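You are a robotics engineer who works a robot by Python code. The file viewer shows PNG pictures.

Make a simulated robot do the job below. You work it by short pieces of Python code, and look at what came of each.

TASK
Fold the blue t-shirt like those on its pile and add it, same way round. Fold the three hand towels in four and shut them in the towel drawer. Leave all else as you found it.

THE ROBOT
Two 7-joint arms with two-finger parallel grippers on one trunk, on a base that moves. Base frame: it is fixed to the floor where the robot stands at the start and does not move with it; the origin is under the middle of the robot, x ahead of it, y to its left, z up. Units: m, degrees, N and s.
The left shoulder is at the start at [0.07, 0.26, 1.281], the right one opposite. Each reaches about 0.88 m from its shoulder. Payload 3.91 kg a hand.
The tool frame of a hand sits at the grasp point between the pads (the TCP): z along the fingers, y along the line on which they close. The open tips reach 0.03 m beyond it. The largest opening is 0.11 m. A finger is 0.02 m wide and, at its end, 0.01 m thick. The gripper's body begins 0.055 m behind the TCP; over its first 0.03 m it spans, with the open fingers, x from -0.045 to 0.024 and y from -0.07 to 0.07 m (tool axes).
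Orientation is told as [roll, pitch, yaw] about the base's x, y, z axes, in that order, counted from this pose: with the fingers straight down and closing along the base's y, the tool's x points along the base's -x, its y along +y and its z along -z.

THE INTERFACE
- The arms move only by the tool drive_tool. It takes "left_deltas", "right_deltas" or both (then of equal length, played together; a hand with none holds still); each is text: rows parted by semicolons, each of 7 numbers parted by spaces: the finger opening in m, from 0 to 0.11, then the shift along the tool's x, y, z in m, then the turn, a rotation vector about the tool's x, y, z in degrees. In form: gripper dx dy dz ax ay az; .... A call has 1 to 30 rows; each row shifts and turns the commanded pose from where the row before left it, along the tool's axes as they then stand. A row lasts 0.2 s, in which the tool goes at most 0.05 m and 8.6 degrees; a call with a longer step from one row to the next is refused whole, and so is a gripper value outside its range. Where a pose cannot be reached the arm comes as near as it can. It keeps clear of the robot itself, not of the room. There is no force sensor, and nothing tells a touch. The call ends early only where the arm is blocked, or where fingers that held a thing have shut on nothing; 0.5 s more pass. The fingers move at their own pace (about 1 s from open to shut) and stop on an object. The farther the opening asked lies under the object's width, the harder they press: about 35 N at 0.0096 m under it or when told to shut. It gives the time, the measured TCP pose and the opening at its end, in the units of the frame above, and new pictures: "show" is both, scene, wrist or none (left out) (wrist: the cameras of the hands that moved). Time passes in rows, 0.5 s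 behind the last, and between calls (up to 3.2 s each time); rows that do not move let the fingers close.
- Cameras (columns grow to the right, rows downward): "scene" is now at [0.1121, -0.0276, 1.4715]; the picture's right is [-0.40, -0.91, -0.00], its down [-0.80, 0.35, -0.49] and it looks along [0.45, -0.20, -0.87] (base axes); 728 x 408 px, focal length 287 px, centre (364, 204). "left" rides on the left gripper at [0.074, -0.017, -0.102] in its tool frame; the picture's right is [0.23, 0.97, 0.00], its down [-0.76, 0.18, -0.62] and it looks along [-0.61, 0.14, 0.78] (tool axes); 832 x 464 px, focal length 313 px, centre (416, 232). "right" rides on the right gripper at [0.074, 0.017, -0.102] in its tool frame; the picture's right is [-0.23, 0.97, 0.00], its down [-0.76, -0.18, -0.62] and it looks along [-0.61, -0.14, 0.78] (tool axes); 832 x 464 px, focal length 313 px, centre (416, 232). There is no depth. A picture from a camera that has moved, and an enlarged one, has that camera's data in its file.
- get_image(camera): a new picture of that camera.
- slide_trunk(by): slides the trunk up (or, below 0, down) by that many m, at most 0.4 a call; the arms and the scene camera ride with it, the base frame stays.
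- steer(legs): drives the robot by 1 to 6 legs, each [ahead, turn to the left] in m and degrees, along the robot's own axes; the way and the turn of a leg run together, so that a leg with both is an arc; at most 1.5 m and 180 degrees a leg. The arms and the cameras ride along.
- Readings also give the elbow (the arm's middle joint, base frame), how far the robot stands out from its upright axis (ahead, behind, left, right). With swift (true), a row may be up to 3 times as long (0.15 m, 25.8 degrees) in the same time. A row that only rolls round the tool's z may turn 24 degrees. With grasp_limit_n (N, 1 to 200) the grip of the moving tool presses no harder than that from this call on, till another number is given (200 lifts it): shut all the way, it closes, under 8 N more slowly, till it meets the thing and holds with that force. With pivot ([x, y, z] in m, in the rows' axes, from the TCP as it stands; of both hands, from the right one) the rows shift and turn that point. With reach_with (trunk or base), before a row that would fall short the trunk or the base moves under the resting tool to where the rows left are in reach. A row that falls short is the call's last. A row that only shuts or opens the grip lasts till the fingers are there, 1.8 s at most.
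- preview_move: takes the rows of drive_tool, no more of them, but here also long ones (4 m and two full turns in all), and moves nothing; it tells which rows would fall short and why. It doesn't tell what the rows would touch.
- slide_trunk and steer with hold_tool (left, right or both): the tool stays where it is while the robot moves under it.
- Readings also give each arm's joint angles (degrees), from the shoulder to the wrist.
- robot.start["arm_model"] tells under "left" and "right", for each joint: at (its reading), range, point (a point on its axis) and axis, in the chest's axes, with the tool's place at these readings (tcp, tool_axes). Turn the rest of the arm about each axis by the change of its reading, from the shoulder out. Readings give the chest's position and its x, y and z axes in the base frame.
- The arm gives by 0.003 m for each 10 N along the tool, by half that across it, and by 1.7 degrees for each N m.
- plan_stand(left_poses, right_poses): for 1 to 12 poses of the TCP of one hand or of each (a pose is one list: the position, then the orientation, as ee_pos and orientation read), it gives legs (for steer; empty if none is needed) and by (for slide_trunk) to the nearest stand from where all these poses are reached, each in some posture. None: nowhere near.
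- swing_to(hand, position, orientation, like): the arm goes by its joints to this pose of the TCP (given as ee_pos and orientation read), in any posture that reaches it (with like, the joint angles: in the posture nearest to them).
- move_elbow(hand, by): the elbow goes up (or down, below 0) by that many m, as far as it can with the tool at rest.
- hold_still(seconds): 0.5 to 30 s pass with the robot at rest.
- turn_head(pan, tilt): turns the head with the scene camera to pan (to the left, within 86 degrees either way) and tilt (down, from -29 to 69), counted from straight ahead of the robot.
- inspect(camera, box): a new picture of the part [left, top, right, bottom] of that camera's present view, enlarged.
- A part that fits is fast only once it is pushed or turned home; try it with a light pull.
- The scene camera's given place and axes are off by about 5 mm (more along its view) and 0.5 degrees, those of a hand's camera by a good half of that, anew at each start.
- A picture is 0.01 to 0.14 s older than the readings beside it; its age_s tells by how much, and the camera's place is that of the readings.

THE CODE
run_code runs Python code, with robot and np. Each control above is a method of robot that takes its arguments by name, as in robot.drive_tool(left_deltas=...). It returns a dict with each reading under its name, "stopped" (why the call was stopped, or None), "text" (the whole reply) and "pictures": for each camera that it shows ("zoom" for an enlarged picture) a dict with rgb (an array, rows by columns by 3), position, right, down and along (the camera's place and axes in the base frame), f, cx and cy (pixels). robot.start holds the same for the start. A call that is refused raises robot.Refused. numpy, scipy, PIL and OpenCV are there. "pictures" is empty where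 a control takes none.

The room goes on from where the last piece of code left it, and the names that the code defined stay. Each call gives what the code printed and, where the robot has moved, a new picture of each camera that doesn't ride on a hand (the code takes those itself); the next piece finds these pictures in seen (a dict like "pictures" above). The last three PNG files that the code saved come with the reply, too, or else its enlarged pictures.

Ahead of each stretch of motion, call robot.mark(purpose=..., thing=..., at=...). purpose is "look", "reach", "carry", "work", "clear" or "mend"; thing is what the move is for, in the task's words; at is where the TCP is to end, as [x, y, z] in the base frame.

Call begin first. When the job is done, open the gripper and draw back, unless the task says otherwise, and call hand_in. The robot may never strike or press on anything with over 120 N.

Request:
begin()

```text
The code runs in /workdir/runs/start0.
t: 0.0
left_ee_pos: [0.4557, 0.0362, 0.8128]
left_orientation: [0.0, 0.0, 0.0]
left_grip_width: 0.1098
left_joint angles: [15.9, -7.6, -31.8, 91.7, 6.3, -109.4, 26.6]
left_elbow: [0.198, 0.194, 0.93]
right_ee_pos: [0.4353, -0.2988, 0.8262]
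right_orientation: [0.0, 0.0, 0.0]
right_grip_width: 0.1098
right_joint angles: [67.8, 43.8, -96.8, 104.9, -72.1, -21.1, 148.7]
right_elbow: [0.341, -0.5, 1.167]
trunk travel left (down, up): [-0.791, 0.149]
robot x, y, heading: [-0.0001, 0.0036, 0.1]
stands out: [0.52, 0.28, 0.32, 0.57]
chest position: [0.0002, -0.0002, 1.2813]
chest axes: [[1.0, 0.0, -0.0002], [0.0, 1.0, 0.0002], [0.0002, -0.0002, 1.0]]
head pan, tilt: [-23.8, 60.6]
at 0 s; pictures: scene
```

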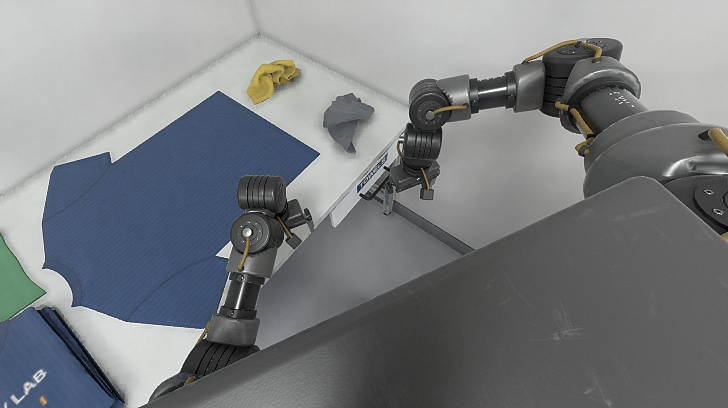

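```python
import numpy as np, pickle
from PIL import Image
print(robot.start.keys())
print(robot.start['arm_model'])
def save(p,name): Image.fromarray(np.asarray(p['rgb']).astype(np.uint8)).save(name)
r=robot.get_image(camera='left'); print(r['text']); L0=r['pictures']['left']; save(L0,'l.png')
r=robot.get_image(camera='right'); R0=r['pictures']['right']; save(R0,'r.png')
S0=robot.start['pictures']['scene']
print({k:v for k,v in S0.items() if k!='rgb'})
Image.fromarray(S0['rgb']).resize((1456,816),Image.LANCZOS).save('s.png')
```

```text
dict_keys(['stopped', 'text', 't', 'left_ee_pos', 'left_orientation', 'left_grip_width', 'left_joint angles', 'left_elbow', 'right_ee_pos', 'right_orientation', 'right_grip_width', 'right_joint angles', 'right_elbow', 'trunk travel left (down, up)', 'robot x, y, heading', 'stands out', 'chest position', 'chest axes', 'head pan, tilt', 'pictures', 'arm_model'])
{'left': {'at': [15.94, -7.62, -31.76, 91.74, 6.25, -109.37, 26.59], 'range': [[-66.0, 170.0], [-23.0, 147.0], [-147.0, 147.0], [2.0, 144.0], [-84.0, 84.0], [-115.0, 115.0], [-172.0, 172.0]], 'point': [[0.0698, 0.188, 0.0001], [0.0698, 0.2604, 0.0], [0.1007, 0.2453, -0.1081], [0.1976, 0.194, -0.3513], [0.3901, 0.0693, -0.304], [0.4554, 0.0365, -0.2783], [0.4554, 0.0365, -0.3333]], 'axis': [[0.0, -1.0, 0.0002], [0.9615, 0.0, 0.2747], [-0.2723, 0.1327, 0.953], [-0.5371, -0.8427, -0.0361], [-0.2964, 0.1485, 0.9434], [-0.4479, -0.8941, 0.0], [0.0001, 0.0, 1.0]], 'slides': [False, False, False, False, False, False, False], 'tcp': [0.4554, 0.0365, -0.4683], 'tool_axes': [[-1.0, 0.0003, 0.0001], [0.0003, 1.0, 0.0], [-0.0001, 0.0, -1.0]]}, 'right': {'at': [67.76, 43.8, -96.79, 104.86, -72.11, -21.1, 148.69], 'range': [[-66.0, 170.0], [-23.0, 147.0], [-147.0, 147.0], [2.0, 144.0], [-84.0,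 84.0], [-115.0, 115.0], [-172.0, 172.0]], 'point': [[0.0698, -0.1876, 0.0001], [0.0698, -0.2599, 0.0001], [0.1456, -0.3385, -0.0309], [0.341, -0.4996, -0.1146], [0.4586, -0.3127, -0.1924], [0.4348, -0.2983, -0.2648], [0.4349, -0.2984, -0.3198]], 'axis': [[0.0, -1.0, 0.0002], [-0.3784, -0.0001, -0.9257], [0.6681, -0.6922, -0.273], [0.4514, 0.0854, 0.8882], [0.7975, -0.4852, -0.3586], [0.5196, 0.8544, -0.0004], [0.0011, -0.0011, -1.0]], 'slides': [False, False, False, False, False, False, False], 'tcp': [0.435, -0.2985, -0.4548], 'tool_axes': [[-1.0, 0.0, -0.0011], [0.0, 1.0, -0.0011], [0.0011, -0.0011, -1.0]]}}
taken
{'position': array([ 0.1121, -0.0276,  1.4715]), 'right': array([-4.044e-01, -9.146e-01, -1.000e-04]), 'down': array([-0.797 ,  0.3524, -0.4906]), 'along': array([ 0.4487, -0.1983, -0.8714]), 'f': 286.6, 'cx': 364.0, 'cy': 204.0, 'age_s': 0.052}
at 0 s; pictures: l.png, r.png, s.png
```

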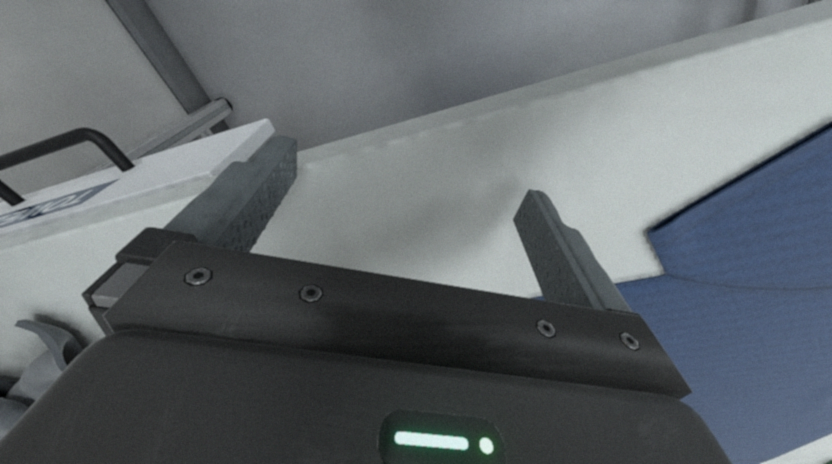

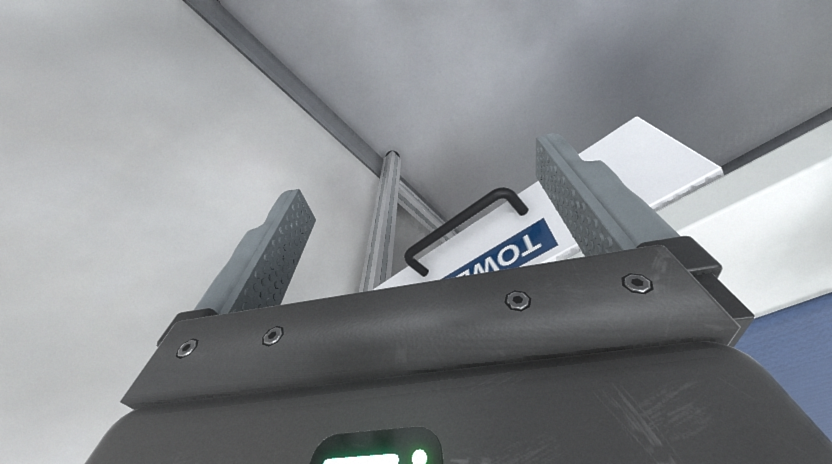

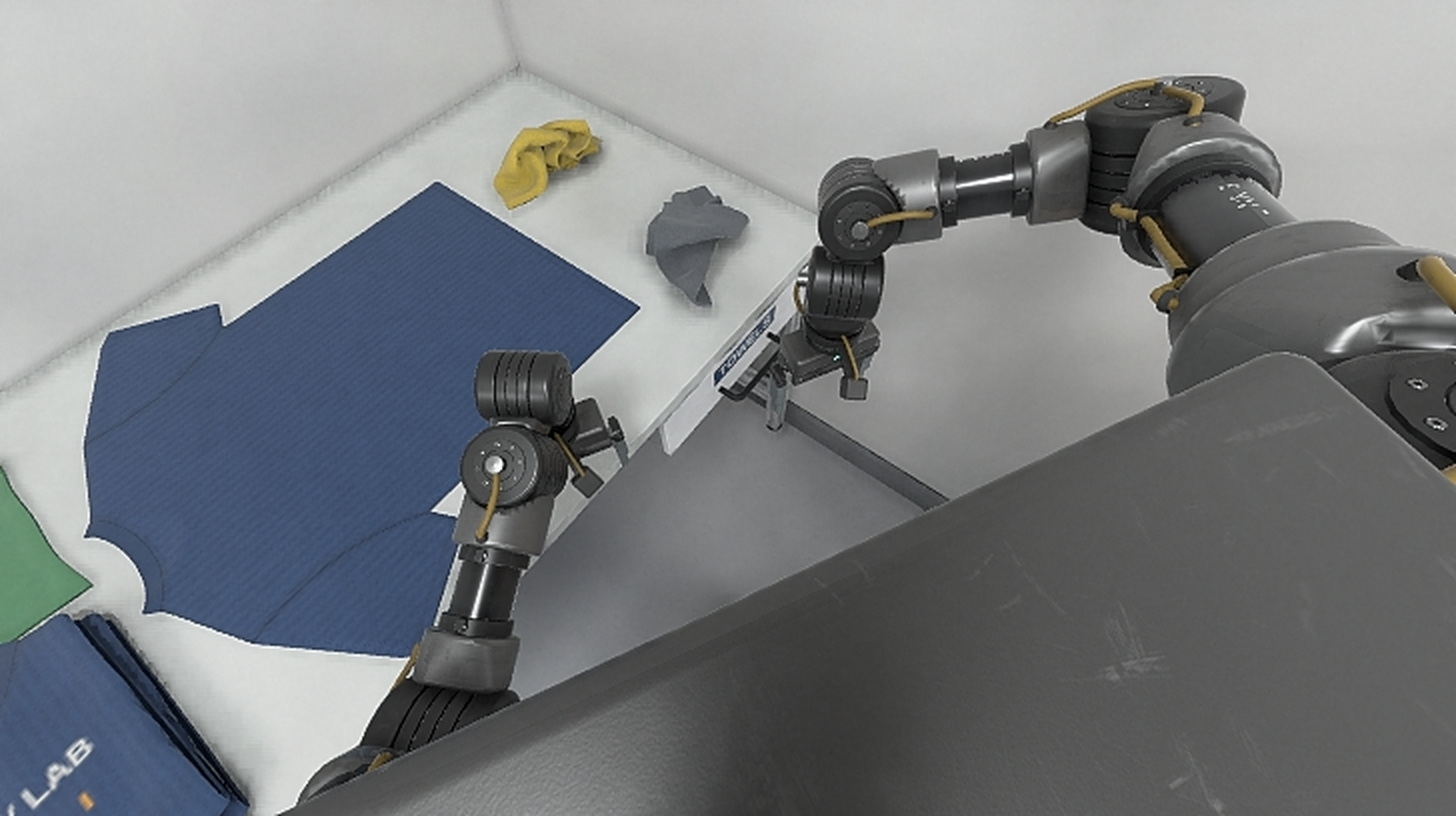

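```python
robot.mark(purpose='look',thing='the t-shirt pile and the towels',at=[0.456,0.036,0.813])
r=robot.turn_head(pan=25,tilt=52); print(r['text'])
S1=r['pictures']['scene']
Image.fromarray(S1['rgb']).resize((1456,816),Image.LANCZOS).save('s.png')
print({k:v for k,v in S1.items() if k!='rgb'})
```

```text
t: 1.6
left_ee_pos: [0.4557, 0.0362, 0.8128]
left_orientation: [0.0, 0.0, 0.0]
left_grip_width: 0.1098
left_joint angles: [15.9, -7.6, -31.8, 91.7, 6.3, -109.4, 26.6]
left_elbow: [0.198, 0.194, 0.93]
right_ee_pos: [0.4353, -0.2988, 0.8262]
right_orientation: [0.0, 0.0, 0.0]
right_grip_width: 0.1098
right_joint angles: [67.8, 43.8, -96.8, 104.9, -72.1, -21.1, 148.7]
right_elbow: [0.341, -0.5, 1.167]
trunk travel left (down, up): [-0.791, 0.149]
robot x, y, heading: [-0.0001, 0.0036, 0.1]
stands out: [0.52, 0.28, 0.32, 0.57]
chest position: [0.0002, -0.0002, 1.2813]
chest axes: [[1.0, 0.0, -0.0002], [0.0, 1.0, 0.0002], [0.0002, -0.0002, 1.0]]
head pan, tilt: [25.0, 52.0]
{'position': array([0.1202, 0.0325, 1.4824]), 'right': array([ 4.230e-01, -9.061e-01, -2.000e-04]), 'down': array([-0.7141, -0.3332, -0.6156]), 'along': array([ 0.5578,  0.2606, -0.788 ]), 'f': 286.6, 'cx': 364.0, 'cy': 204.0, 'age_s': 0.029}
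at 2 s; pictures: scene, s.png
```

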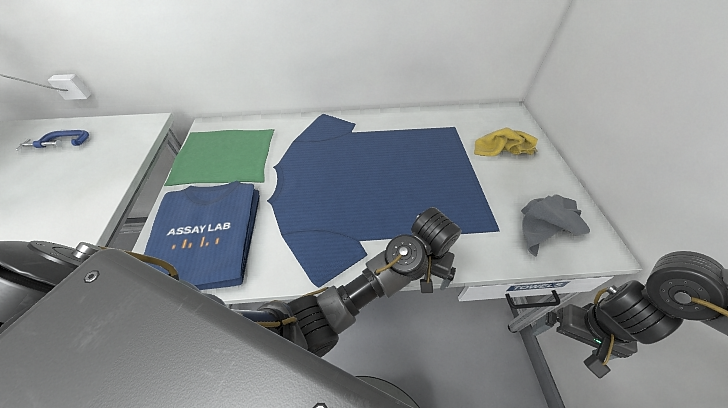

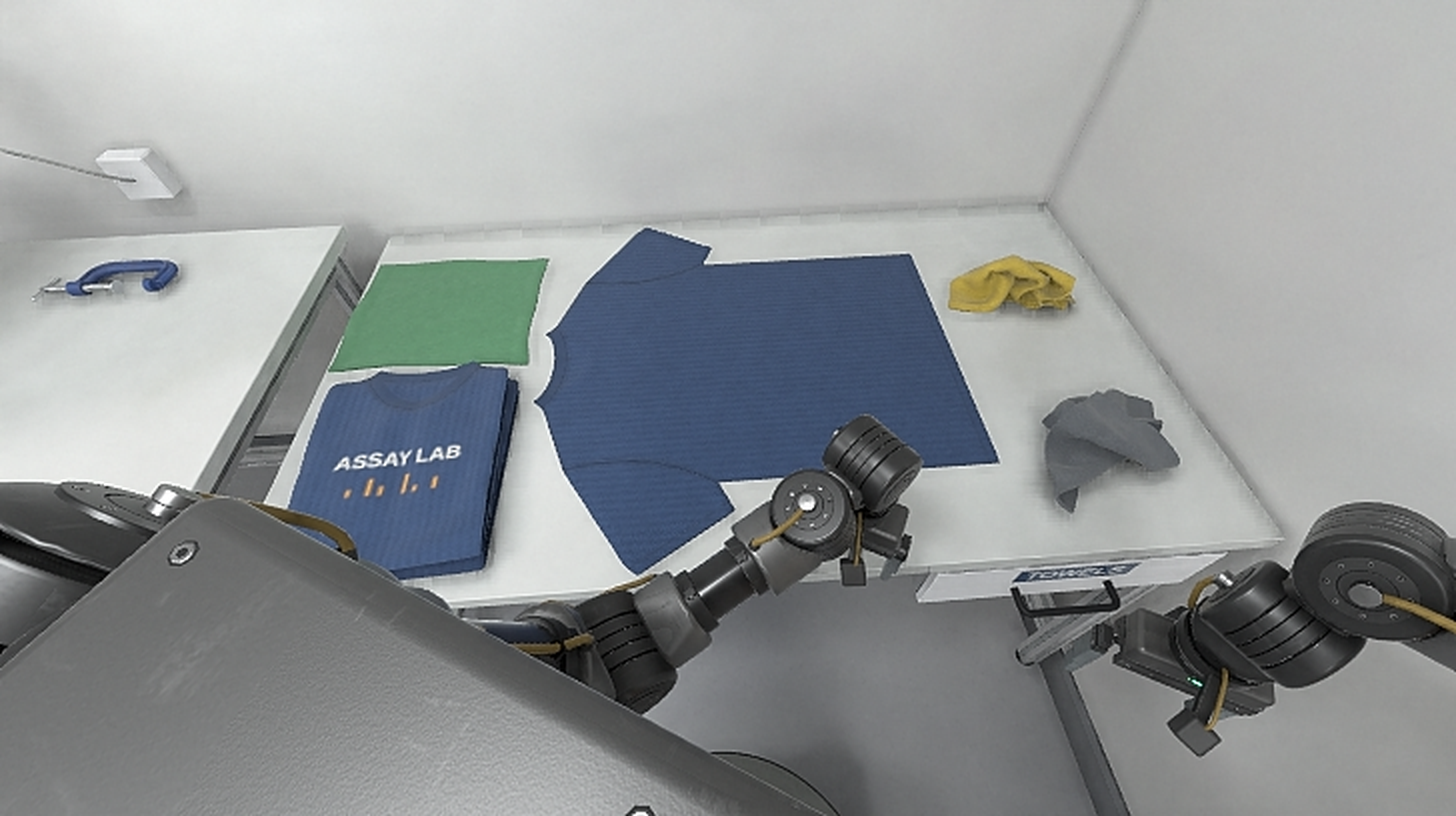

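```python
def zoom(cam,box,name=None):
    r=robot.inspect(camera=cam,box=box); p=r['pictures']['zoom']
    if name: save(p,name)
    return p
Z1=zoom('scene',[130,160,290,310],'z1.png')
Z2=zoom('scene',[440,100,660,330],'z2.png')
Z3=zoom('scene',[130,90,400,310],'z3.png')
print({k:(v if k!='rgb' else v.shape) for k,v in Z1.items()})
```

```text
{'position': array([0.1202, 0.0325, 1.4824]), 'right': array([ 4.230e-01, -9.061e-01, -2.000e-04]), 'down': array([-0.7141, -0.3332, -0.6156]), 'along': array([ 0.5578,  0.2606, -0.788 ]), 'f': 779.6, 'cx': 782.9, 'cy': 119.7, 'age_s': 0.029, 'rgb': (408, 728, 3)}
at 2 s; pictures: z1.png, z2.png, z3.png
```

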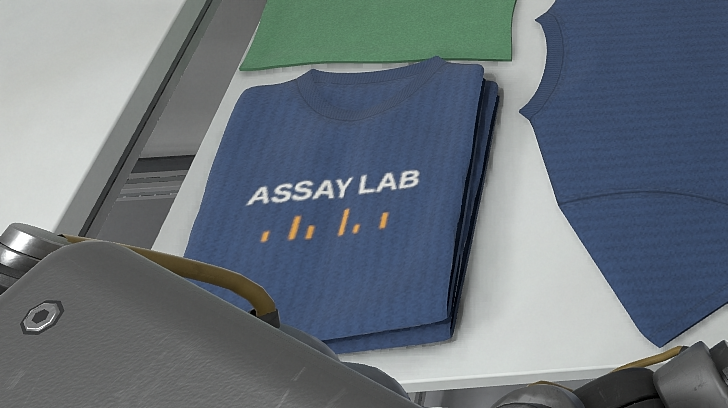

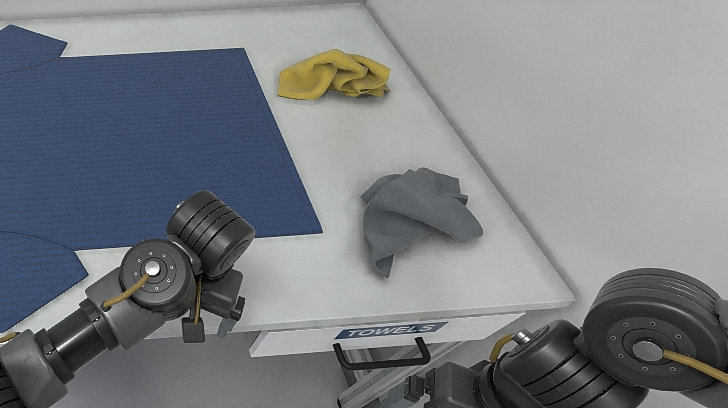

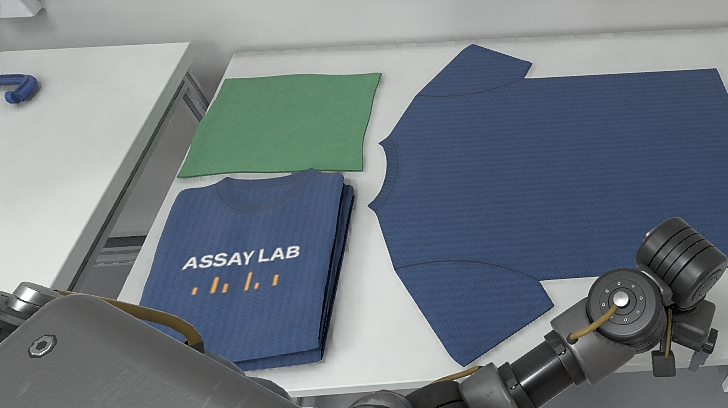

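```python
def ray(p,u,v):
    d=np.array(p['along'])+np.array(p['right'])*(u-p['cx'])/p['f']+np.array(p['down'])*(v-p['cy'])/p['f']
    return np.array(p['position'],float),d/np.linalg.norm(d)
def tri(*obs):
    A=np.zeros((3,3));b=np.zeros(3)
    rs=[ray(*o) for o in obs]
    for o,d in rs:
        M=np.eye(3)-np.outer(d,d);A+=M;b+=M@o
    x=np.linalg.solve(A,b)
    return x.round(4),[round(float(np.linalg.norm(np.cross(x-o,d))),4) for o,d in rs]
def onz(p,u,v,z):
    o,d=ray(p,u,v); return (o+d*(z-o[2])/d[2])
def proj(p,X):
    X=np.asarray(X,float)-p['position']
    z=X@p['along']; return np.stack([p['cx']+p['f']*(X@p['right'])/z,p['cy']+p['f']*(X@p['down'])/z],-1)
print('sleeve',tri((L0,647,231),(Z3,553,305),(S0,432/2,512/2)))
print('pit',tri((L0,665,273),(Z3,540,280)))
print('hem near',tri((S0,640/2,308/2),(S1,999/2,462/2)))
print('hem far',tri((S0,437/2,181/2),(S1,909/2,254/2)))
print('drawer corner',tri((L0,269,119),(R0,638,117),(Z2,249,357)))
print('drawer top corner',tri((R0,722,171),(Z2,259,334)))
print('handle L',tri((L0,131,167),(R0,524,211),(Z2,337,346)))
print('handle R',tri((R0,424,273),(Z2,419,340)))
print('handle bendL',tri((L0,92,133),(R0,505,192),(Z2,346,366)))
print('handle bendR',tri((R0,409,256),(Z2,427,359)))
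```

```text
sleeve (array([0.4802, 0.2041, 0.7548]), [0.0086, 0.0153, 0.0218])
pit (array([0.4988, 0.2238, 0.7631]), [0.0022, 0.0022])
hem near (array([ 0.7025, -0.1359,  0.7632]), [0.0036, 0.0036])
hem far (array([1.1596, 0.1083, 0.7448]), [0.0039, 0.0039])
drawer corner (array([ 0.5121, -0.095 ,  0.6181]), [0.0018, 0.0012, 0.0027])
drawer top corner (array([ 0.5139, -0.0884,  0.7193]), [0.0037, 0.0037])
handle L (array([ 0.5778, -0.2155,  0.6476]), [0.0038, 0.0029, 0.006])
handle R (array([ 0.6443, -0.3399,  0.6531]), [0.0026, 0.0026])
handle bendL (array([ 0.5475, -0.2341,  0.6505]), [0.003, 0.0024, 0.005])
handle bendR (array([ 0.6156, -0.3532,  0.6506]), [0.0042, 0.0042])
at 2 s; pictures: none, as the robot has not moved
```

```python
import cv2
for z in (0.74,0.75,0.76):
    print(z,[onz(S1,*q,z).round(3)[:2] for q in [(1283/2,540/2),(1044/2,206/2),(390/2,237/2),(450/2,603/2)]])
    print('  sleeve',onz(L0,647,231,z).round(3),onz(Z3,553,305,z).round(3),'pit',onz(L0,665,273,z).round(3),onz(Z3,540,280,z).round(3))
    print('  edgeL0',[onz(L0,*q,z).round(3)[:2] for q in [(300,165),(500,107),(830,22)]])
```

```text
0.74 [array([ 0.761, -0.521]), array([ 1.475, -0.125]), array([0.761, 1.131]), array([0.202, 0.469])]
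  sleeve [0.48  0.211 0.74 ] [0.482 0.192 0.74 ] pit [0.513 0.254 0.74 ] [0.514 0.23  0.74 ]
  edgeL0 [array([ 0.483, -0.03 ]), array([0.423, 0.075]), array([0.352, 0.21 ])]
0.75 [array([ 0.753, -0.514]), array([ 1.457, -0.123]), array([0.752, 1.116]), array([0.201, 0.463])]
  sleeve [0.474 0.2   0.75 ] [0.477 0.19  0.75 ] pit [0.506 0.241 0.75 ] [0.508 0.227 0.75 ]
  edgeL0 [array([ 0.477, -0.027]), array([0.421, 0.072]), array([0.354, 0.199])]
0.76 [array([ 0.744, -0.506]), array([ 1.439, -0.121]), array([0.744, 1.102]), array([0.2  , 0.457])]
  sleeve [0.468 0.189 0.76 ] [0.472 0.188 0.76 ] pit [0.498 0.227 0.76 ] [0.503 0.224 0.76 ]
  edgeL0 [array([ 0.472, -0.025]), array([0.418, 0.069]), array([0.356, 0.188])]
at 2 s; pictures: none, as the robot has not moved
```

```python
ZL=zoom('left',[600,180,760,320],'z1.png')
ZS=zoom('scene',[330,220,400,290],'z2.png')
ZE=zoom('scene',[440,255,540,320],'z3.png')
```

```text
at 2 s; pictures: z1.png, z2.png, z3.png
```

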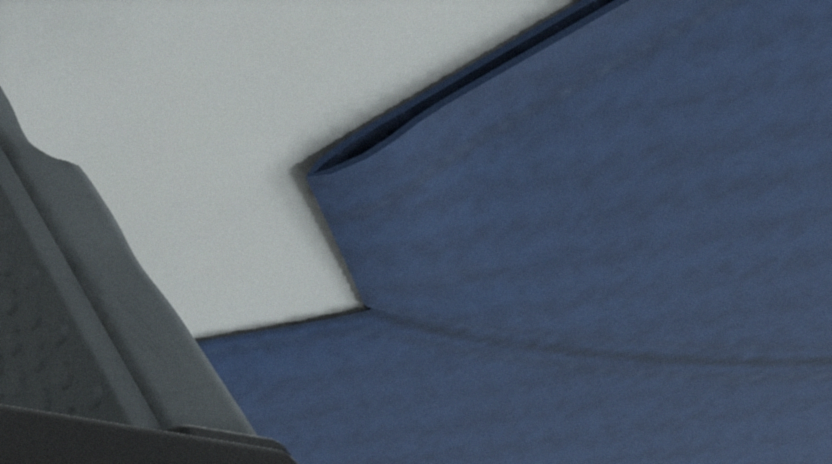

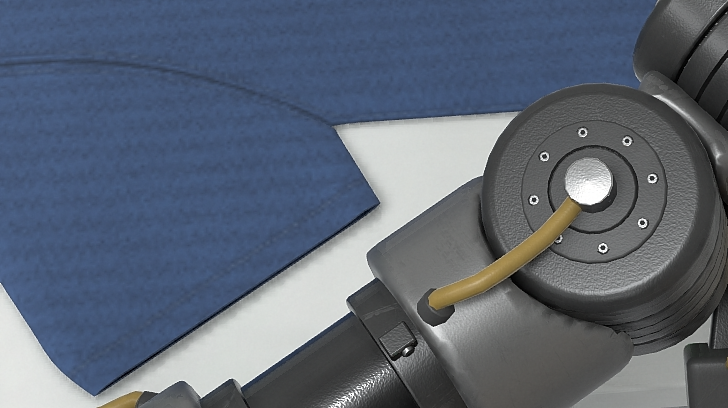

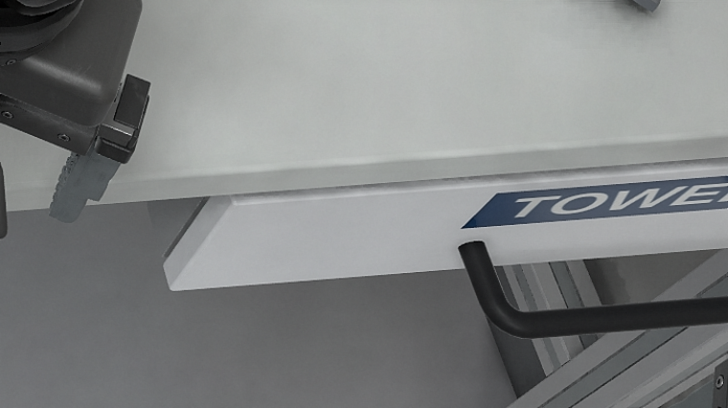

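```python
print(tri((ZL,307,175),(ZS,380,204)),tri((ZL,368,307),(ZS,333,125)))
print('drawer',tri((L0,269,119),(R0,638,117),(ZE,171,290)), tri((R0,722,171),(ZE,232,203)))
TH=np.radians(29.3)
# table frame: a = into table (away from robot), b = to the left
def setframe(th):
    global ea,eb,TH
    TH=th; ea=np.array([np.cos(th),np.sin(th),0]); eb=np.array([-np.sin(th),np.cos(th),0])
setframe(TH)
def W(a,b,z): return ea*a+eb*b+np.array([0,0,z])
def T(X): X=np.asarray(X); return np.array([X@ea,X@eb,X[2]])
ZT=0.755
def topview(p,z=None,a0=0.25,a1=1.35,b0=-0.95,b1=0.75,s=800,name=None,grid=0.1):
    z=ZT if z is None else z
    H=int((a1-a0)*s);Wd=int((b1-b0)*s)
    aa=a1-(np.arange(H)+.5)/s; bb=b1-(np.arange(Wd)+.5)/s
    X=aa[:,None,None]*ea+bb[None,:,None]*eb+np.array([0,0,z])
    uv=proj(p,X).astype(np.float32)-0.5
    dep=(X-p['position'])@p['along']
    uv[dep<0.01]=-100
    im=cv2.remap(np.asarray(p['rgb']).astype(np.uint8),uv[...,0],uv[...,1],cv2.INTER_CUBIC)
    im=np.ascontiguousarray(im)
    if grid:
        ov=im.copy()
        for a in np.arange(np.ceil(a0/grid)*grid,a1,grid):
            y=int((a1-a)*s); cv2.line(ov,(0,y),(Wd,y),(255,0,0),1)
        for b in np.arange(np.ceil(b0/grid)*grid,b1,grid):
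            x=int((b1-b)*s); cv2.line(ov,(x,0),(x,H),(255,0,0),1)
        im=cv2.addWeighted(im,0.75,ov,0.25,0)
        for a in np.arange(np.ceil(a0/grid)*grid,a1,grid):
            y=int((a1-a)*s); cv2.putText(im,'%.2f'%a,(2,y-2),0,0.4,(255,0,0),1)
        for b in np.arange(np.ceil(b0/grid)*grid,b1,grid):
            x=int((b1-b)*s); cv2.putText(im,'%.2f'%b,(x+2,12),0,0.4,(255,0,0),1)
    if name: Image.fromarray(im).save(name)
    return im
topview(S1,name='t1.png');topview(S0,name='t0.png');
```

```text
(array([0.4672, 0.1837, 0.7662]), [0.001, 0.001]) (array([0.4978, 0.2237, 0.7631]), [0.0017, 0.0017])
drawer (array([ 0.5121, -0.0962,  0.6194]), [0.0034, 0.0019, 0.0048]) (array([ 0.5114, -0.0978,  0.7307]), [0.0013, 0.0013])
at 2 s; pictures: t1.png, t0.png
```

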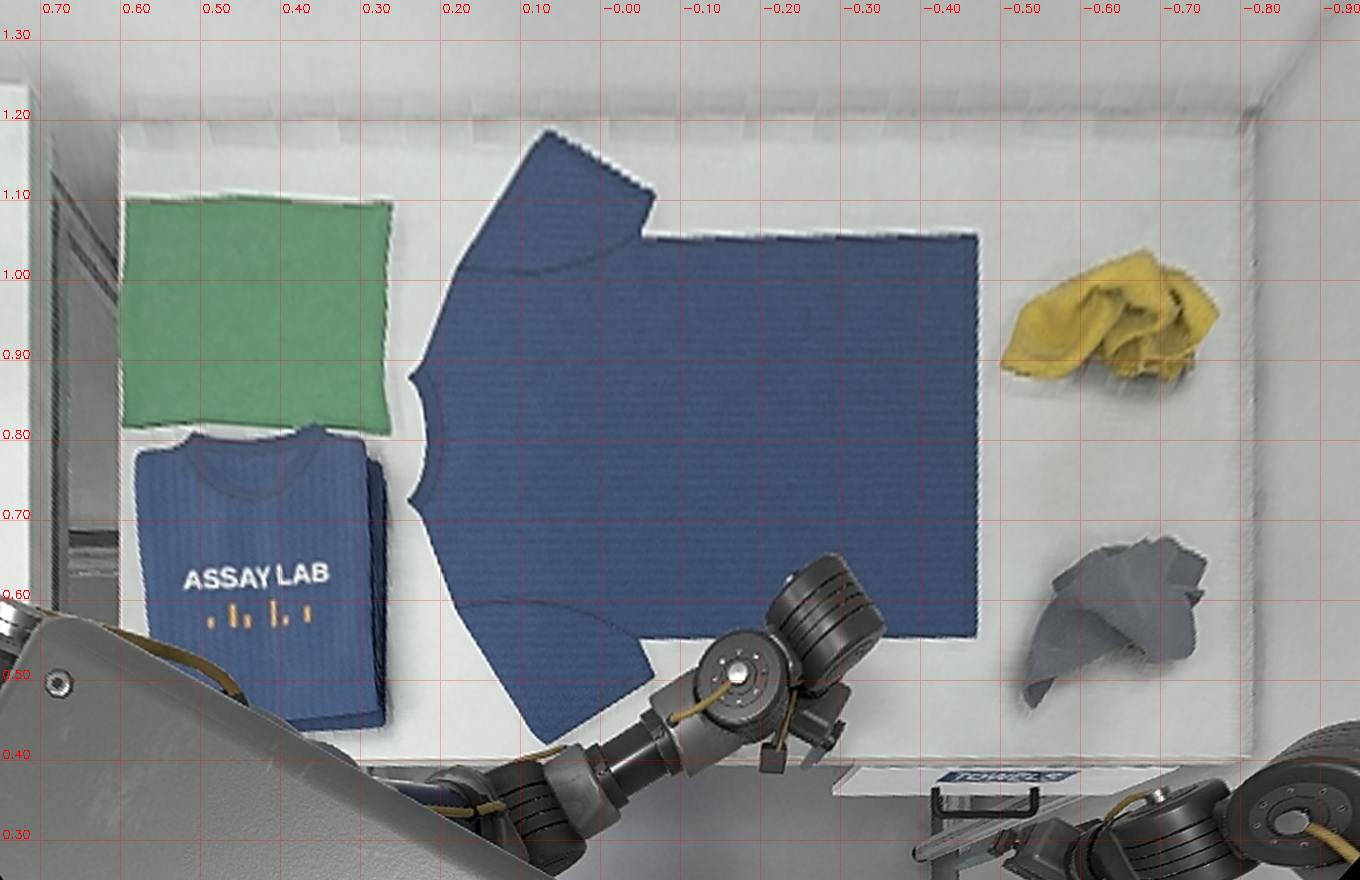

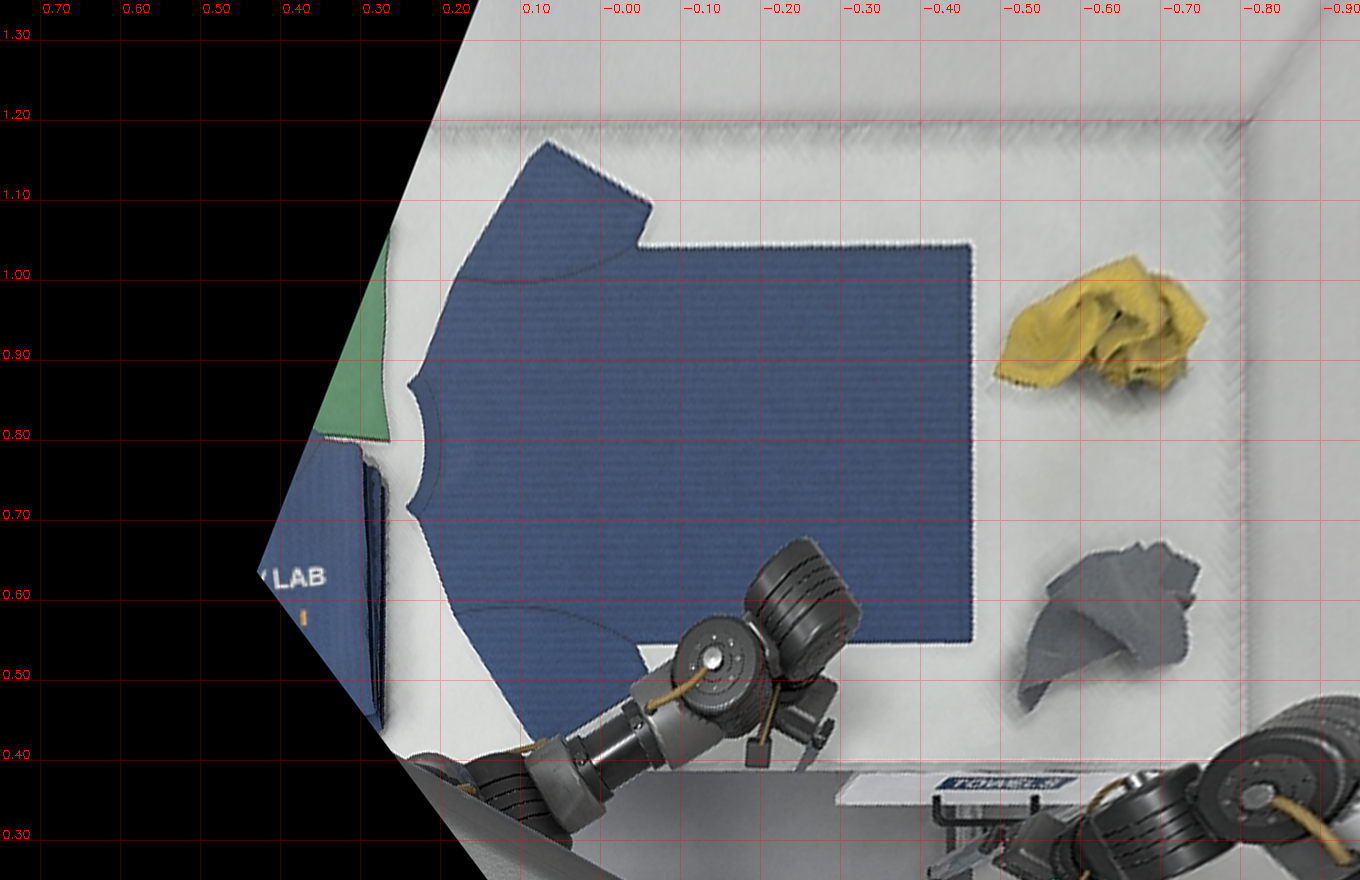

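```python
from scipy.spatial.transform import Rotation as Ro, Slerp
from scipy.optimize import least_squares
from scipy.interpolate import CubicSpline, PchipInterpolator
ZT=0.76
RD=np.diag([-1.,1,-1])
def Rrpy(o): return Ro.from_euler('xyz',o,degrees=True).as_matrix()@RD
def rpyR(R): return Ro.from_matrix(R@RD).as_euler('xyz',degrees=True)
def Rz(d): return Ro.from_euler('z',d,degrees=True).as_matrix()
def RT(yaw=0,ta=0,tb=0):
    # table-frame orientation: yaw about z, then fingers lean toward +a by ta and toward +b by tb
    v=np.array([tb,-ta,0.])
    return Rz(np.degrees(TH))@Ro.from_rotvec(np.radians(v)).as_matrix()@Rz(yaw)@RD
AM=robot.start['arm_model']
def fk(h,q):
    m=AM[h]; R=np.eye(3); t=np.zeros(3); pts=[]
    for i in range(7):
        p=np.array(m['point'][i]); ax=np.array(m['axis'][i]); ax=ax/np.linalg.norm(ax)
        pts.append(R@p+t)
        Ri=Ro.from_rotvec(ax*np.radians(q[i]-m['at'][i])).as_matrix()
        t=t+R@(p-Ri@p); R=R@Ri
    return R@np.array(m['tcp'])+t, R@np.array(m['tool_axes']).T, np.array(pts)
def ik(h,P,R,base,zc,q0=None,n=6,seed=0):
    # base=(a,b,heading in table frame)
    Rb=Rz(np.degrees(TH)+base[2]); pb=W(base[0],base[1],zc)
    Pl=Rb.T@(P-pb); Rl=Rb.T@R
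    rg=np.array(AM[h]['range']); mid=rg.mean(1); half=(rg[:,1]-rg[:,0])/2
    def f(q):
        p,r,_=fk(h,q)
        return np.r_[(p-Pl)*100,Ro.from_matrix(r@Rl.T).as_rotvec()*20,0.15*((q-mid)/half)**3]
    rs=np.random.RandomState(seed); out=[]
    starts=[q0] if q0 is not None else [mid+half*rs.uniform(-.7,.7,7) for _ in range(n)]
    for s in starts:
        x=least_squares(f,np.clip(s,rg[:,0]+2.1,rg[:,1]-2.1),bounds=(rg[:,0]+2,rg[:,1]-2),max_nfev=60)
        e=np.linalg.norm(x.fun[:6]); out.append((round(e,2),x.cost,x.x))
    out.sort(key=lambda o:o[1]); e,c,q=out[0]
    el=T(Rb@fk(h,q)[2][3]+pb)
    return e,q.round(0),el.round(2)
st=robot.start
for h in('left','right'):
    print(fk(h,st[h+'_joint angles'])[0]+st['chest position'],st[h+'_ee_pos'])
print(RT(0,30,0)[:,2]@ea,RT(0,0,30)[:,2]@eb)
import time;t0=time.time()
for base,zc in [((0,0,0),1.28),((0.1,-0.06,0),1.28)]:
    print(base,zc)
    for h,p,R in [('left',W(.47,.035,.79),RT(0,25)),('left',W(.32,.035,.86),RT(0,30)),('left',W(.46,.035,.98),RT(0,0)),('left',W(.65,.035,.80),RT(0,-35)),
              ('right',W(.565,-.43,.79),RT(0,25)),('right',W(.38,-.43,.82),RT(0,30)),('right',W(.56,-.43,.80),RT(0,-35))]:
        print(h,T(p).round(2),ik(h,p,R,base,zc,n=3))
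print(time.time()-t0)
ZB=zoom('scene',[300,330,480,408],'z1.png')
```

```text
[0.45504042 0.03643298 0.8124385 ] [0.4557, 0.0362, 0.8128]
[ 0.43534243 -0.29853212  0.82677311] [0.4353, -0.2988, 0.8262]
0.49999999999999994 0.49999999999999994
(0, 0, 0) 1.28
left [0.47 0.04 0.79] (np.float64(0.0), array([ 19.,   8., -55.,  97.,  -0., -87.,  56.]), array([0.21, 0.29, 0.93]))
left [0.32 0.04 0.86] (np.float64(0.0), array([  22.,   15.,  -77.,  126.,  -14., -109.,   91.]), array([0.21, 0.33, 0.94]))
left [0.46 0.04 0.98] (np.float64(3.32), array([ 89.,   7., -96.,  93., -82.,   3., 170.]), array([0.45, 0.27, 1.27]))
left [0.65 0.03 0.8 ] (np.float64(9.7), array([  76.,  -14., -145.,   24.,  -47.,   56.,  154.]), array([0.42, 0.15, 1.17]))
right [ 0.56 -0.43  0.79] (np.float64(0.0), array([ 40.,  51., -58.,  82., -46., -32.,  94.]), array([ 0.25, -0.54,  1.09]))
right [ 0.38 -0.43  0.82] (np.float64(0.0), array([  5.,  73., -47., 120., -22., -44.,  94.]), array([ 0.1 , -0.61,  1.15]))
right [ 0.56 -0.43  0.8 ] (np.float64(4.71), array([  74.,   16., -145.,   26.,  -70.,   49.,  106.]), array([ 0.42, -0.34,  1.15]))
(0.1, -0.06, 0) 1.28
left [0.47 0.04 0.79] (np.float64(0.0), array([ 15.,  23., -66., 116.,  -2., -91.,  69.]), array([0.27, 0.32, 0.94]))
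left [0.32 0.04 0.86] (np.float64(0.02), array([ -17.,    7.,  -37.,  140.,  -75., -113.,  105.]), array([0.08, 0.23, 0.91]))
left [0.46 0.04 0.98] (np.float64(7.71), array([ 81.,  23., -90., 117., -82.,   0., 170.]), array([0.53, 0.32, 1.23]))
left [0.65 0.03 0.8 ] (np.float64(3.54), array([  75.,  -11., -145.,   31.,  -61.,   58.,  142.]), array([0.52, 0.11, 1.16]))
right [ 0.56 -0.43  0.79] (np.float64(0.0), array([ 28.,  56., -56., 105., -46., -46., 105.]), array([ 0.29, -0.62,  1.08]))
right [ 0.38 -0.43  0.82] (np.float64(0.0), array([ -3.,  72., -67., 133.,  21., -56.,  66.]), array([ 0.17, -0.67,  1.14]))
right [ 0.56 -0.43  0.8 ] (np.float64(0.0), array([  77.,   20., -137.,   52.,  -72.,   40.,  119.]), array([ 0.52, -0.43,  1.18]))
4.590814828872681
at 2 s; pictures: z1.png
```

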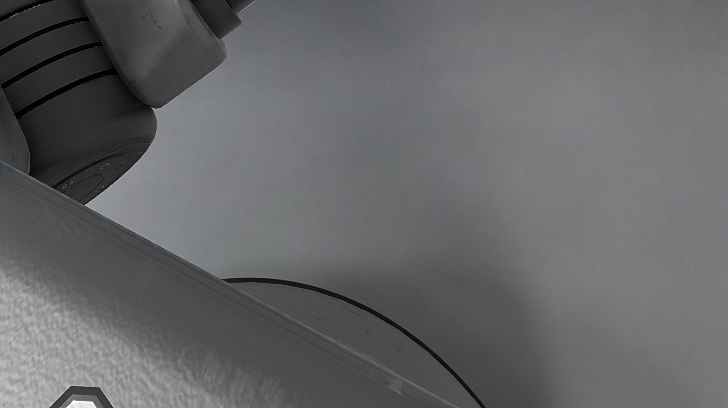

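```python
for z in (0.2,0.25,0.3,0.35):
    print(z,[np.linalg.norm(onz(ZB,*q,z)[:2]).round(3) for q in [(230,279),(380,315),(485,407)]])
_M={h:(np.array(AM[h]['point']),np.array(AM[h]['axis'])/np.linalg.norm(AM[h]['axis'],axis=1)[:,None],np.radians(AM[h]['at']),np.array(AM[h]['tcp']),np.array(AM[h]['tool_axes']).T,np.radians(AM[h]['range'])) for h in AM}
def bfk(h,Q):
    P,A,at,tcp,Rt,rg=_M[h]; n=len(Q)
    R=np.tile(np.eye(3),(n,1,1)); t=np.zeros((n,3)); pts=[];axs=[]
    for i in range(7):
        pts.append(R@P[i]+t); axs.append(R@A[i])
        K=np.array([[0,-A[i][2],A[i][1]],[A[i][2],0,-A[i][0]],[-A[i][1],A[i][0],0]]); d=(Q[:,i]-at[i])[:,None,None]
        Ri=np.eye(3)+np.sin(d)*K+(1-np.cos(d))*(K@K)
        t=t+np.einsum('nij,nj->ni',R,P[i]-Ri@P[i]); R=R@Ri
    return R@tcp+t,R@Rt,np.stack(pts,1),np.stack(axs,1)
def bik(h,P,R,base,zc,Q0=None,n=40,it=60,marg=3):
    Rb=Rz(np.degrees(TH)+base[2]); pb=W(base[0],base[1],zc)
    Pl=Rb.T@(P-pb); Rl=Rb.T@R; rg=_M[h][5]; lo=rg[:,0]+np.radians(marg); hi=rg[:,1]-np.radians(marg)
    Q=np.random.RandomState(1).uniform(lo,hi,(n,7)) if Q0 is None else np.radians(np.atleast_2d(Q0)).astype(float)
    for k in range(it):
        p,r,pts,ax=bfk(h,Q)
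        e=np.c_[Pl-p,0.25*Ro.from_matrix(Rl@r.transpose(0,2,1)).as_rotvec()]
        J=np.concatenate([np.cross(ax,p[:,None]-pts),0.25*ax],2).transpose(0,2,1)
        def sol(J): return np.einsum('nji,nj->ni',J,np.linalg.solve(J@J.transpose(0,2,1)+(1e-3 if k<it*0.6 else 5e-5)*np.eye(6),e[...,None])[...,0])
        dq=sol(J); blk=((Q<=lo+1e-6)&(dq<0))|((Q>=hi-1e-6)&(dq>0)); dq=sol(J*(~blk)[:,None,:])
        dq*=np.minimum(1,0.4/(np.abs(dq).max(1,keepdims=True)+1e-9)); Q=np.clip(Q+dq,lo,hi)
    p,r,pts,ax=bfk(h,Q); e=np.linalg.norm(np.c_[Pl-p,0.25*Ro.from_matrix(Rl@r.transpose(0,2,1)).as_rotvec()],axis=1)
    el=pts[:,3]@Rb.T+pb
    return e,np.degrees(Q),el
def best(h,P,R,base,zc,minel=0.88):
    e,Q,el=bik(h,P,R,base,zc); rg=np.array(AM[h]['range'])
    m=np.minimum(Q-rg[:,0],rg[:,1]-Q)[:,:6].min(1); ok=(e<0.002)&(el[:,2]>minel)
    if not ok.any(): return None
    i=np.argmax(np.where(ok,m,-1)); return int(m[i]),Q[i].round(0).astype(int).tolist(),T(el[i]).round(2).tolist()
t0=time.time()
# margin map: right arm, in front of own shoulder
for zc in (1.13,1.28,1.40):
  print('zc',zc,' cols: ta=-40,-20,0,20,40')
  for db in (0.1,-0.1,-0.3,-0.5):
    s='b=%.1f '%db
    for a in (0.3,0.4,0.5,0.6,0.7,0.8):
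        s+='| a%.1f '%a
        for ta in (-40,-20,0,20,40):
            x=best('right',W(a,db,.79),RT(0,ta),(0,0,0),zc); s+='%3s'%('.' if x is None else x[0])
    print(s)
print(time.time()-t0)
```

```text
0.2 [np.float64(0.281), np.float64(0.285), np.float64(0.289)]
0.25 [np.float64(0.274), np.float64(0.279), np.float64(0.281)]
0.3 [np.float64(0.268), np.float64(0.272), np.float64(0.274)]
0.35 [np.float64(0.262), np.float64(0.266), np.float64(0.266)]
zc 1.13  cols: ta=-40,-20,0,20,40
b=0.1 | a0.3   3  3  3  .  .| a0.4   .  3  3  .  .| a0.5   .  .  5  3 11| a0.6   .  .  .  4 14| a0.7   .  .  .  .  8| a0.8   .  .  .  .  .
b=-0.1 | a0.3  17 18  6  .  .| a0.4  20  3 19 13  7| a0.5   3 14  . 21 13| a0.6   .  3  8 25 16| a0.7   .  . 14 21 32| a0.8   .  .  .  . 25
b=-0.3 | a0.3   4  .  .  .  .| a0.4   9 14 12  4  .| a0.5   3 17 21  4 17| a0.6   .  6 19 15 36| a0.7   .  . 20 25 40| a0.8   .  .  . 22 43
b=-0.5 | a0.3  21 23 17 10  9| a0.4   4 19 25 23 18| a0.5   .  6  8 15 32| a0.6   .  7 11 16 46| a0.7   .  .  8 32 44| a0.8   .  .  .  . 24
zc 1.28  cols: ta=-40,-20,0,20,40
b=0.1 | a0.3   .  .  8 14 11| a0.4   .  .  6 16 18| a0.5   .  .  . 11 18| a0.6   .  .  .  4 12| a0.7   .  .  .  .  .| a0.8   .  .  .  .  .
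b=-0.1 | a0.3  19  3  9 18 19| a0.4  12 24  5 22 27| a0.5   6 18 21 28 42| a0.6   .  8 20 30 42| a0.7   .  .  . 21 32| a0.8   .  .  .  .  .
b=-0.3 | a0.3   5  9 19 14 16| a0.4   6 17  6 26 25| a0.5   3 12  8 28 37| a0.6   . 18 20 33 55| a0.7   .  .  . 39 54| a0.8   .  .  .  .  .
b=-0.5 | a0.3   8 17 28 30 31| a0.4   3  8 16 40 38| a0.5   .  5 15 43 51| a0.6   .  . 32 39 67| a0.7   .  .  . 16 41| a0.8   .  .  .  .  .
zc 1.4  cols: ta=-40,-20,0,20,40
b=0.1 | a0.3   .  . 11 17 12| a0.4   .  .  6 14 13| a0.5   .  .  .  6  9| a0.6   .  .  .  .  .| a0.7   .  .  .  .  .| a0.8   .  .  .  .  .
b=-0.1 | a0.3   5 17 28 42 29| a0.4  13 13 24 43 40| a0.5   . 14 25 37 40| a0.6   .  .  . 27 33| a0.7   .  .  .  .  .| a0.8   .  .  .  .  .
b=-0.3 | a0.3   6 13 34 37 41| a0.4  12 10 30 48 49| a0.5   . 25 32 49 61| a0.6   .  . 22 49 54| a0.7   .  .  .  . 15| a0.8   .  .  .  .  .
b=-0.5 | a0.3   8 15 46 51 53| a0.4   8 23 39 62 62| a0.5   .  . 42 56 65| a0.6   .  .  . 30 40| a0.7   .  .  .  .  .| a0.8   .  .  .  .  .
20.706530570983887
at 2 s; pictures: none, as the robot has not moved
```

```python
ST=r if 'left_ee_pos' in r else None
ST=robot.start
HS=('left','right')
CMD={h:(np.array(ST[h+'_ee_pos']),Rrpy(ST[h+'_orientation']),0.11) for h in HS}
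def meas(h): return np.array(ST[h+'_ee_pos']),Rrpy(ST[h+'_orientation'])
def sync(hs=HS):
    for h in hs: CMD[h]=(*meas(h),CMD[h][2])
def tcp(a,b,z,R,g=0.0):
    # TCP for fingertip centre over (a,b) with the lowest corner of the tips at height z
    low=0.01*abs(R[2,0])+(g/2+0.01)*abs(R[2,1])
    return W(a,b,z+low)-0.03*R[:,2]
def tip(h):
    P,R=meas(h); return T(P+0.03*R[:,2]-np.array([0,0,0.01*abs(R[2,0])]))
def ease(n,mode='io'):
    u=np.arange(1,n+1)/n
    if mode=='lin': return u
    if mode=='io': return 0.6*(0.5-0.5*np.cos(np.pi*u))+0.4*u
    if mode=='i': return 0.6*(1-np.cos(np.pi*u/2))+0.4*u
    if mode=='o': return 0.6*np.sin(np.pi*u/2)+0.4*u
def path(start,wps,n,mode='io',ts=None):
    K=[start]+list(wps); P=np.array([k[0] for k in K]); Rs=Ro.from_matrix(np.array([k[1] for k in K])); G=np.array([k[2] for k in K])
    if ts is None:
        d=np.maximum(np.linalg.norm(np.diff(P,axis=0),axis=1)/0.05,(Rs[1:]*Rs[:-1].inv()).magnitude()/np.radians(8.6))+1e-3
        ts=np.r_[0,np.cumsum(d)]/d.sum()
    ts=np.array(ts,float); ts[-1]=1; u=np.clip(ease(n,mode),0,1)
    Pi=PchipInterpolator(ts,P)(u); Ri=Slerp(ts,Rs)(u).as_matrix(); Gi=np.interp(u,ts,G)
    return [(Pi[i],Ri[i],Gi[i]) for i in range(n)]
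def rows(start,poses):
    out=[];p0,R0=start[0],start[1]; mx=[0,0]
    for p,R,g in poses:
        d=R0.T@(p-p0); w=Ro.from_matrix(R0.T@R).as_rotvec(degrees=True)
        mx=[max(mx[0],np.linalg.norm(d)),max(mx[1],np.linalg.norm(w))]
        out.append('%.4f %.5f %.5f %.5f %.3f %.3f %.3f'%(np.clip(g,0,0.11),*d,*w)); p0,R0=p,R
    return '; '.join(out),mx
def auto(wl=None,wr=None,v=0.04,w=7.5,mode='io',tl=None,tr=None,nmin=2):
    for n in range(nmin,61):
        o={}; ok=True
        for h,wp,ts in (('left',wl,tl),('right',wr,tr)):
            if wp is None: continue
            o[h]=path(CMD[h],wp,n,mode,ts); m=rows(CMD[h],o[h])[1]; ok&=(m[0]<=v and m[1]<=w)
        if ok: return o
    raise Exception('too long')
def report():
    for h in HS:
        P,R=meas(h)
        print(h,'tip',tip(h).round(4),'g',ST[h+'_grip_width'],'err mm',(T(P-CMD[h][0])*1000).round(1),'ang %.1f'%np.degrees(Ro.from_matrix(R@CMD[h][1].T).magnitude()),'q',np.round(ST[h+'_joint angles']).astype(int).tolist(),'el',T(ST[h+'_elbow']).round(2))
    x=ST['robot x, y, heading']; print('t',ST['t'],'base',T([x[0],x[1],0])[:2].round(3),round(x[2]-np.degrees(TH),1),'chest z',ST['chest position'][2],'stopped',ST['stopped'])
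def pv(o):
    kw={h+'_deltas':rows(CMD[h],o[h])[0] for h in o}
    print(robot.preview_move(**kw)['text'])
def go(o,quiet=False,**k):
    global ST
    n=len(next(iter(o.values())))
    for i in range(0,n,30):
        kw={h+'_deltas':rows(CMD[h],o[h][i:i+30])[0] for h in o}
        ST=robot.drive_tool(**kw,**k)
        for h in o: CMD[h]=o[h][i:i+30][-1]
        if ST['stopped']:
            print('STOPPED',ST['text']); report(); sync(); return False
    if not quiet: report()
    return True
def call(f,**k):
    global ST
    ST=f(**k); sync(); report(); return ST
def snap(cam,name=None):
    p=robot.get_image(camera=cam)['pictures'][cam]
    if name: save(p,name)
    return p
# hover poses as they must be after the base has turned; expressed before the turn
Q=Rz(-np.degrees(TH))
Rg=RT(0,20)
o=auto([(Q@tcp(.465,.035,.83,Rg),Q@Rg,0.05)],[(Q@tcp(.565,-.425,.83,Rg),Q@Rg,0.05)])
print(len(o['left'])); pv(o)
```

```text
6
every row is in reach
at 2 s; pictures: scene
```

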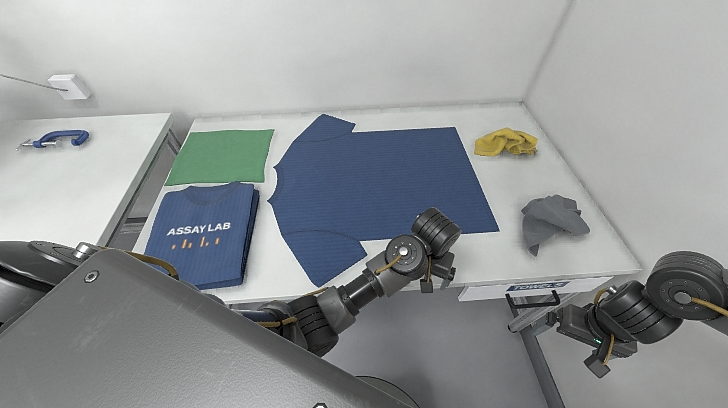

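```python
ZP1=zoom('scene',[205,170,285,225],'z1.png')
ZP2=zoom('scene',[195,245,275,300],'z2.png')
ZP3=zoom('scene',[150,120,290,200],'z3.png')
```

```text
at 2 s; pictures: z1.png, z2.png, z3.png
```

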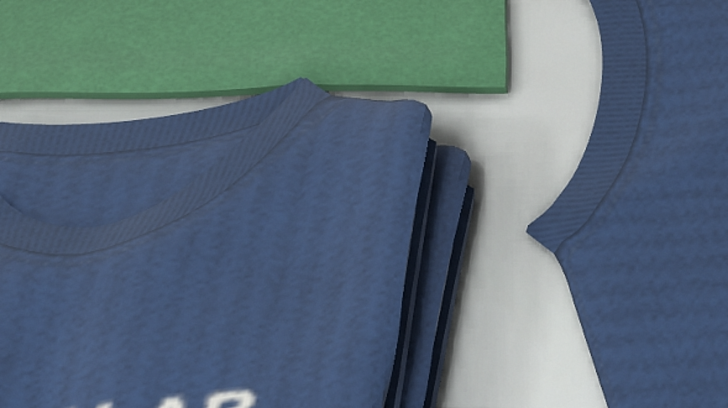

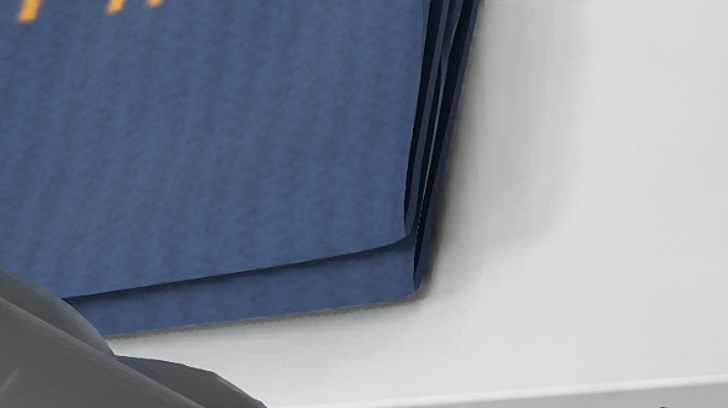

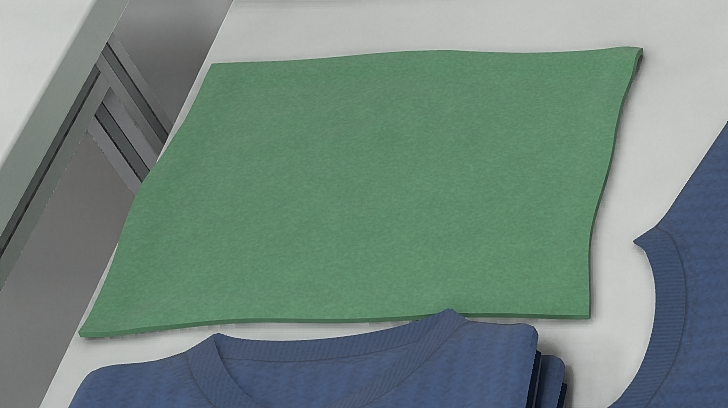

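```python
ZG=zoom('scene',[245,120,295,160],'z1.png')
ZY=zoom('scene',[465,115,550,170],'z2.png')
ZGr=zoom('scene',[505,188,605,262],'z3.png')
```

```text
at 2 s; pictures: z1.png, z2.png, z3.png
```

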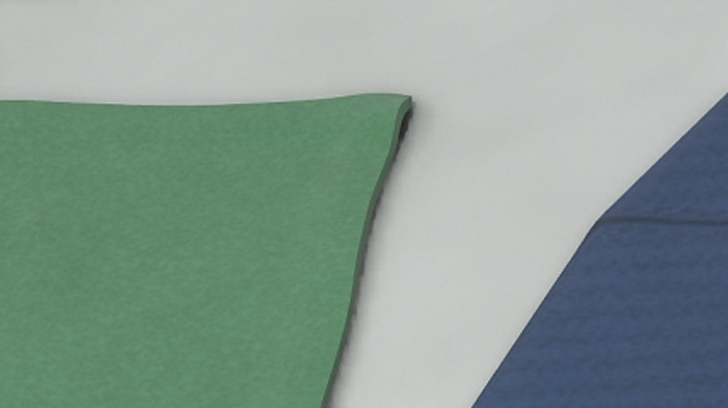

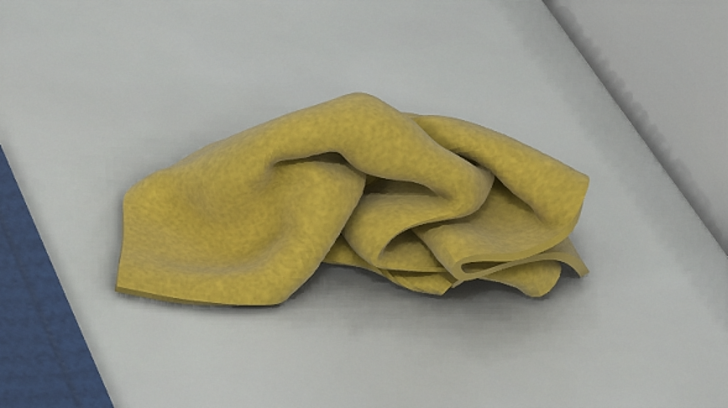

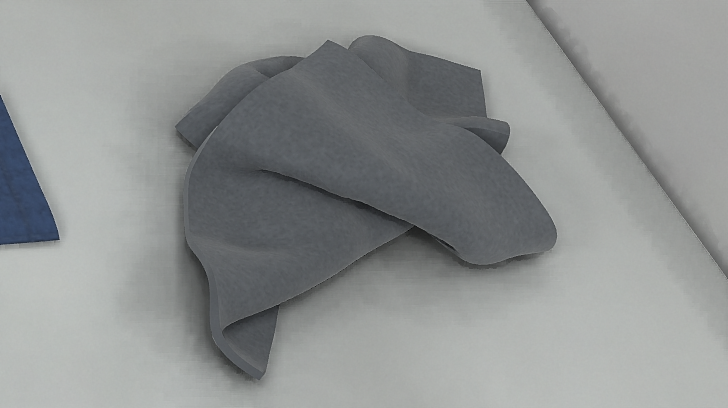

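```python
robot.mark(purpose='reach',thing='the blue t-shirt (near sleeve and hem corner)',at=tcp(.465,.035,.83,Rg).round(3).tolist())
go(o)
call(robot.steer,legs=[[0.0,29.2]])
call(robot.turn_head,pan=-5,tilt=55)
S2=ST['pictures']['scene']
L1=snap('left','l.png');R1=snap('right','r.png')
topview(S2,name='t1.png');
```

```text
left tip [ 0.4228 -0.1966  0.8295] g 0.0498 err mm [ 0.2  0.5 -0.5] ang 0.2 q [18, 4, -48, 108, 5, -104, 44] el [0.31 0.13 0.93]
right tip [ 0.2851 -0.647   0.8307] g 0.0498 err mm [0.5 0.1 0.7] ang 0.3 q [70, 56, -94, 92, -52, -22, 118] el [-0.02 -0.63  1.2 ]
t 3.2 base [0.002 0.003] -29.2 chest z 1.2816 stopped None
left tip [0.4649 0.0307 0.8295] g 0.0498 err mm [0. 0. 0.] ang 0.0 q [18, 4, -48, 108, 5, -104, 44] el [0.21 0.26 0.93]
right tip [ 0.561  -0.4302  0.8304] g 0.0498 err mm [0. 0. 0.] ang 0.0 q [70, 56, -94, 92, -52, -22, 118] el [ 0.28 -0.56  1.2 ]
t 5.4 base [-0. -0.] -0.6 chest z 1.2816 stopped None
left tip [0.4647 0.0304 0.8294] g 0.0498 err mm [0. 0. 0.] ang 0.0 q [18, 4, -48, 108, 5, -104, 44] el [0.21 0.26 0.93]
right tip [ 0.5608 -0.4307  0.8304] g 0.0498 err mm [0. 0. 0.] ang 0.0 q [70, 56, -94, 92, -52, -22, 118] el [ 0.28 -0.56  1.2 ]
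t 6.8 base [-0. -0.] -0.7 chest z 1.2816 stopped None
at 7 s; pictures: scene, l.png, r.png, t1.png
```

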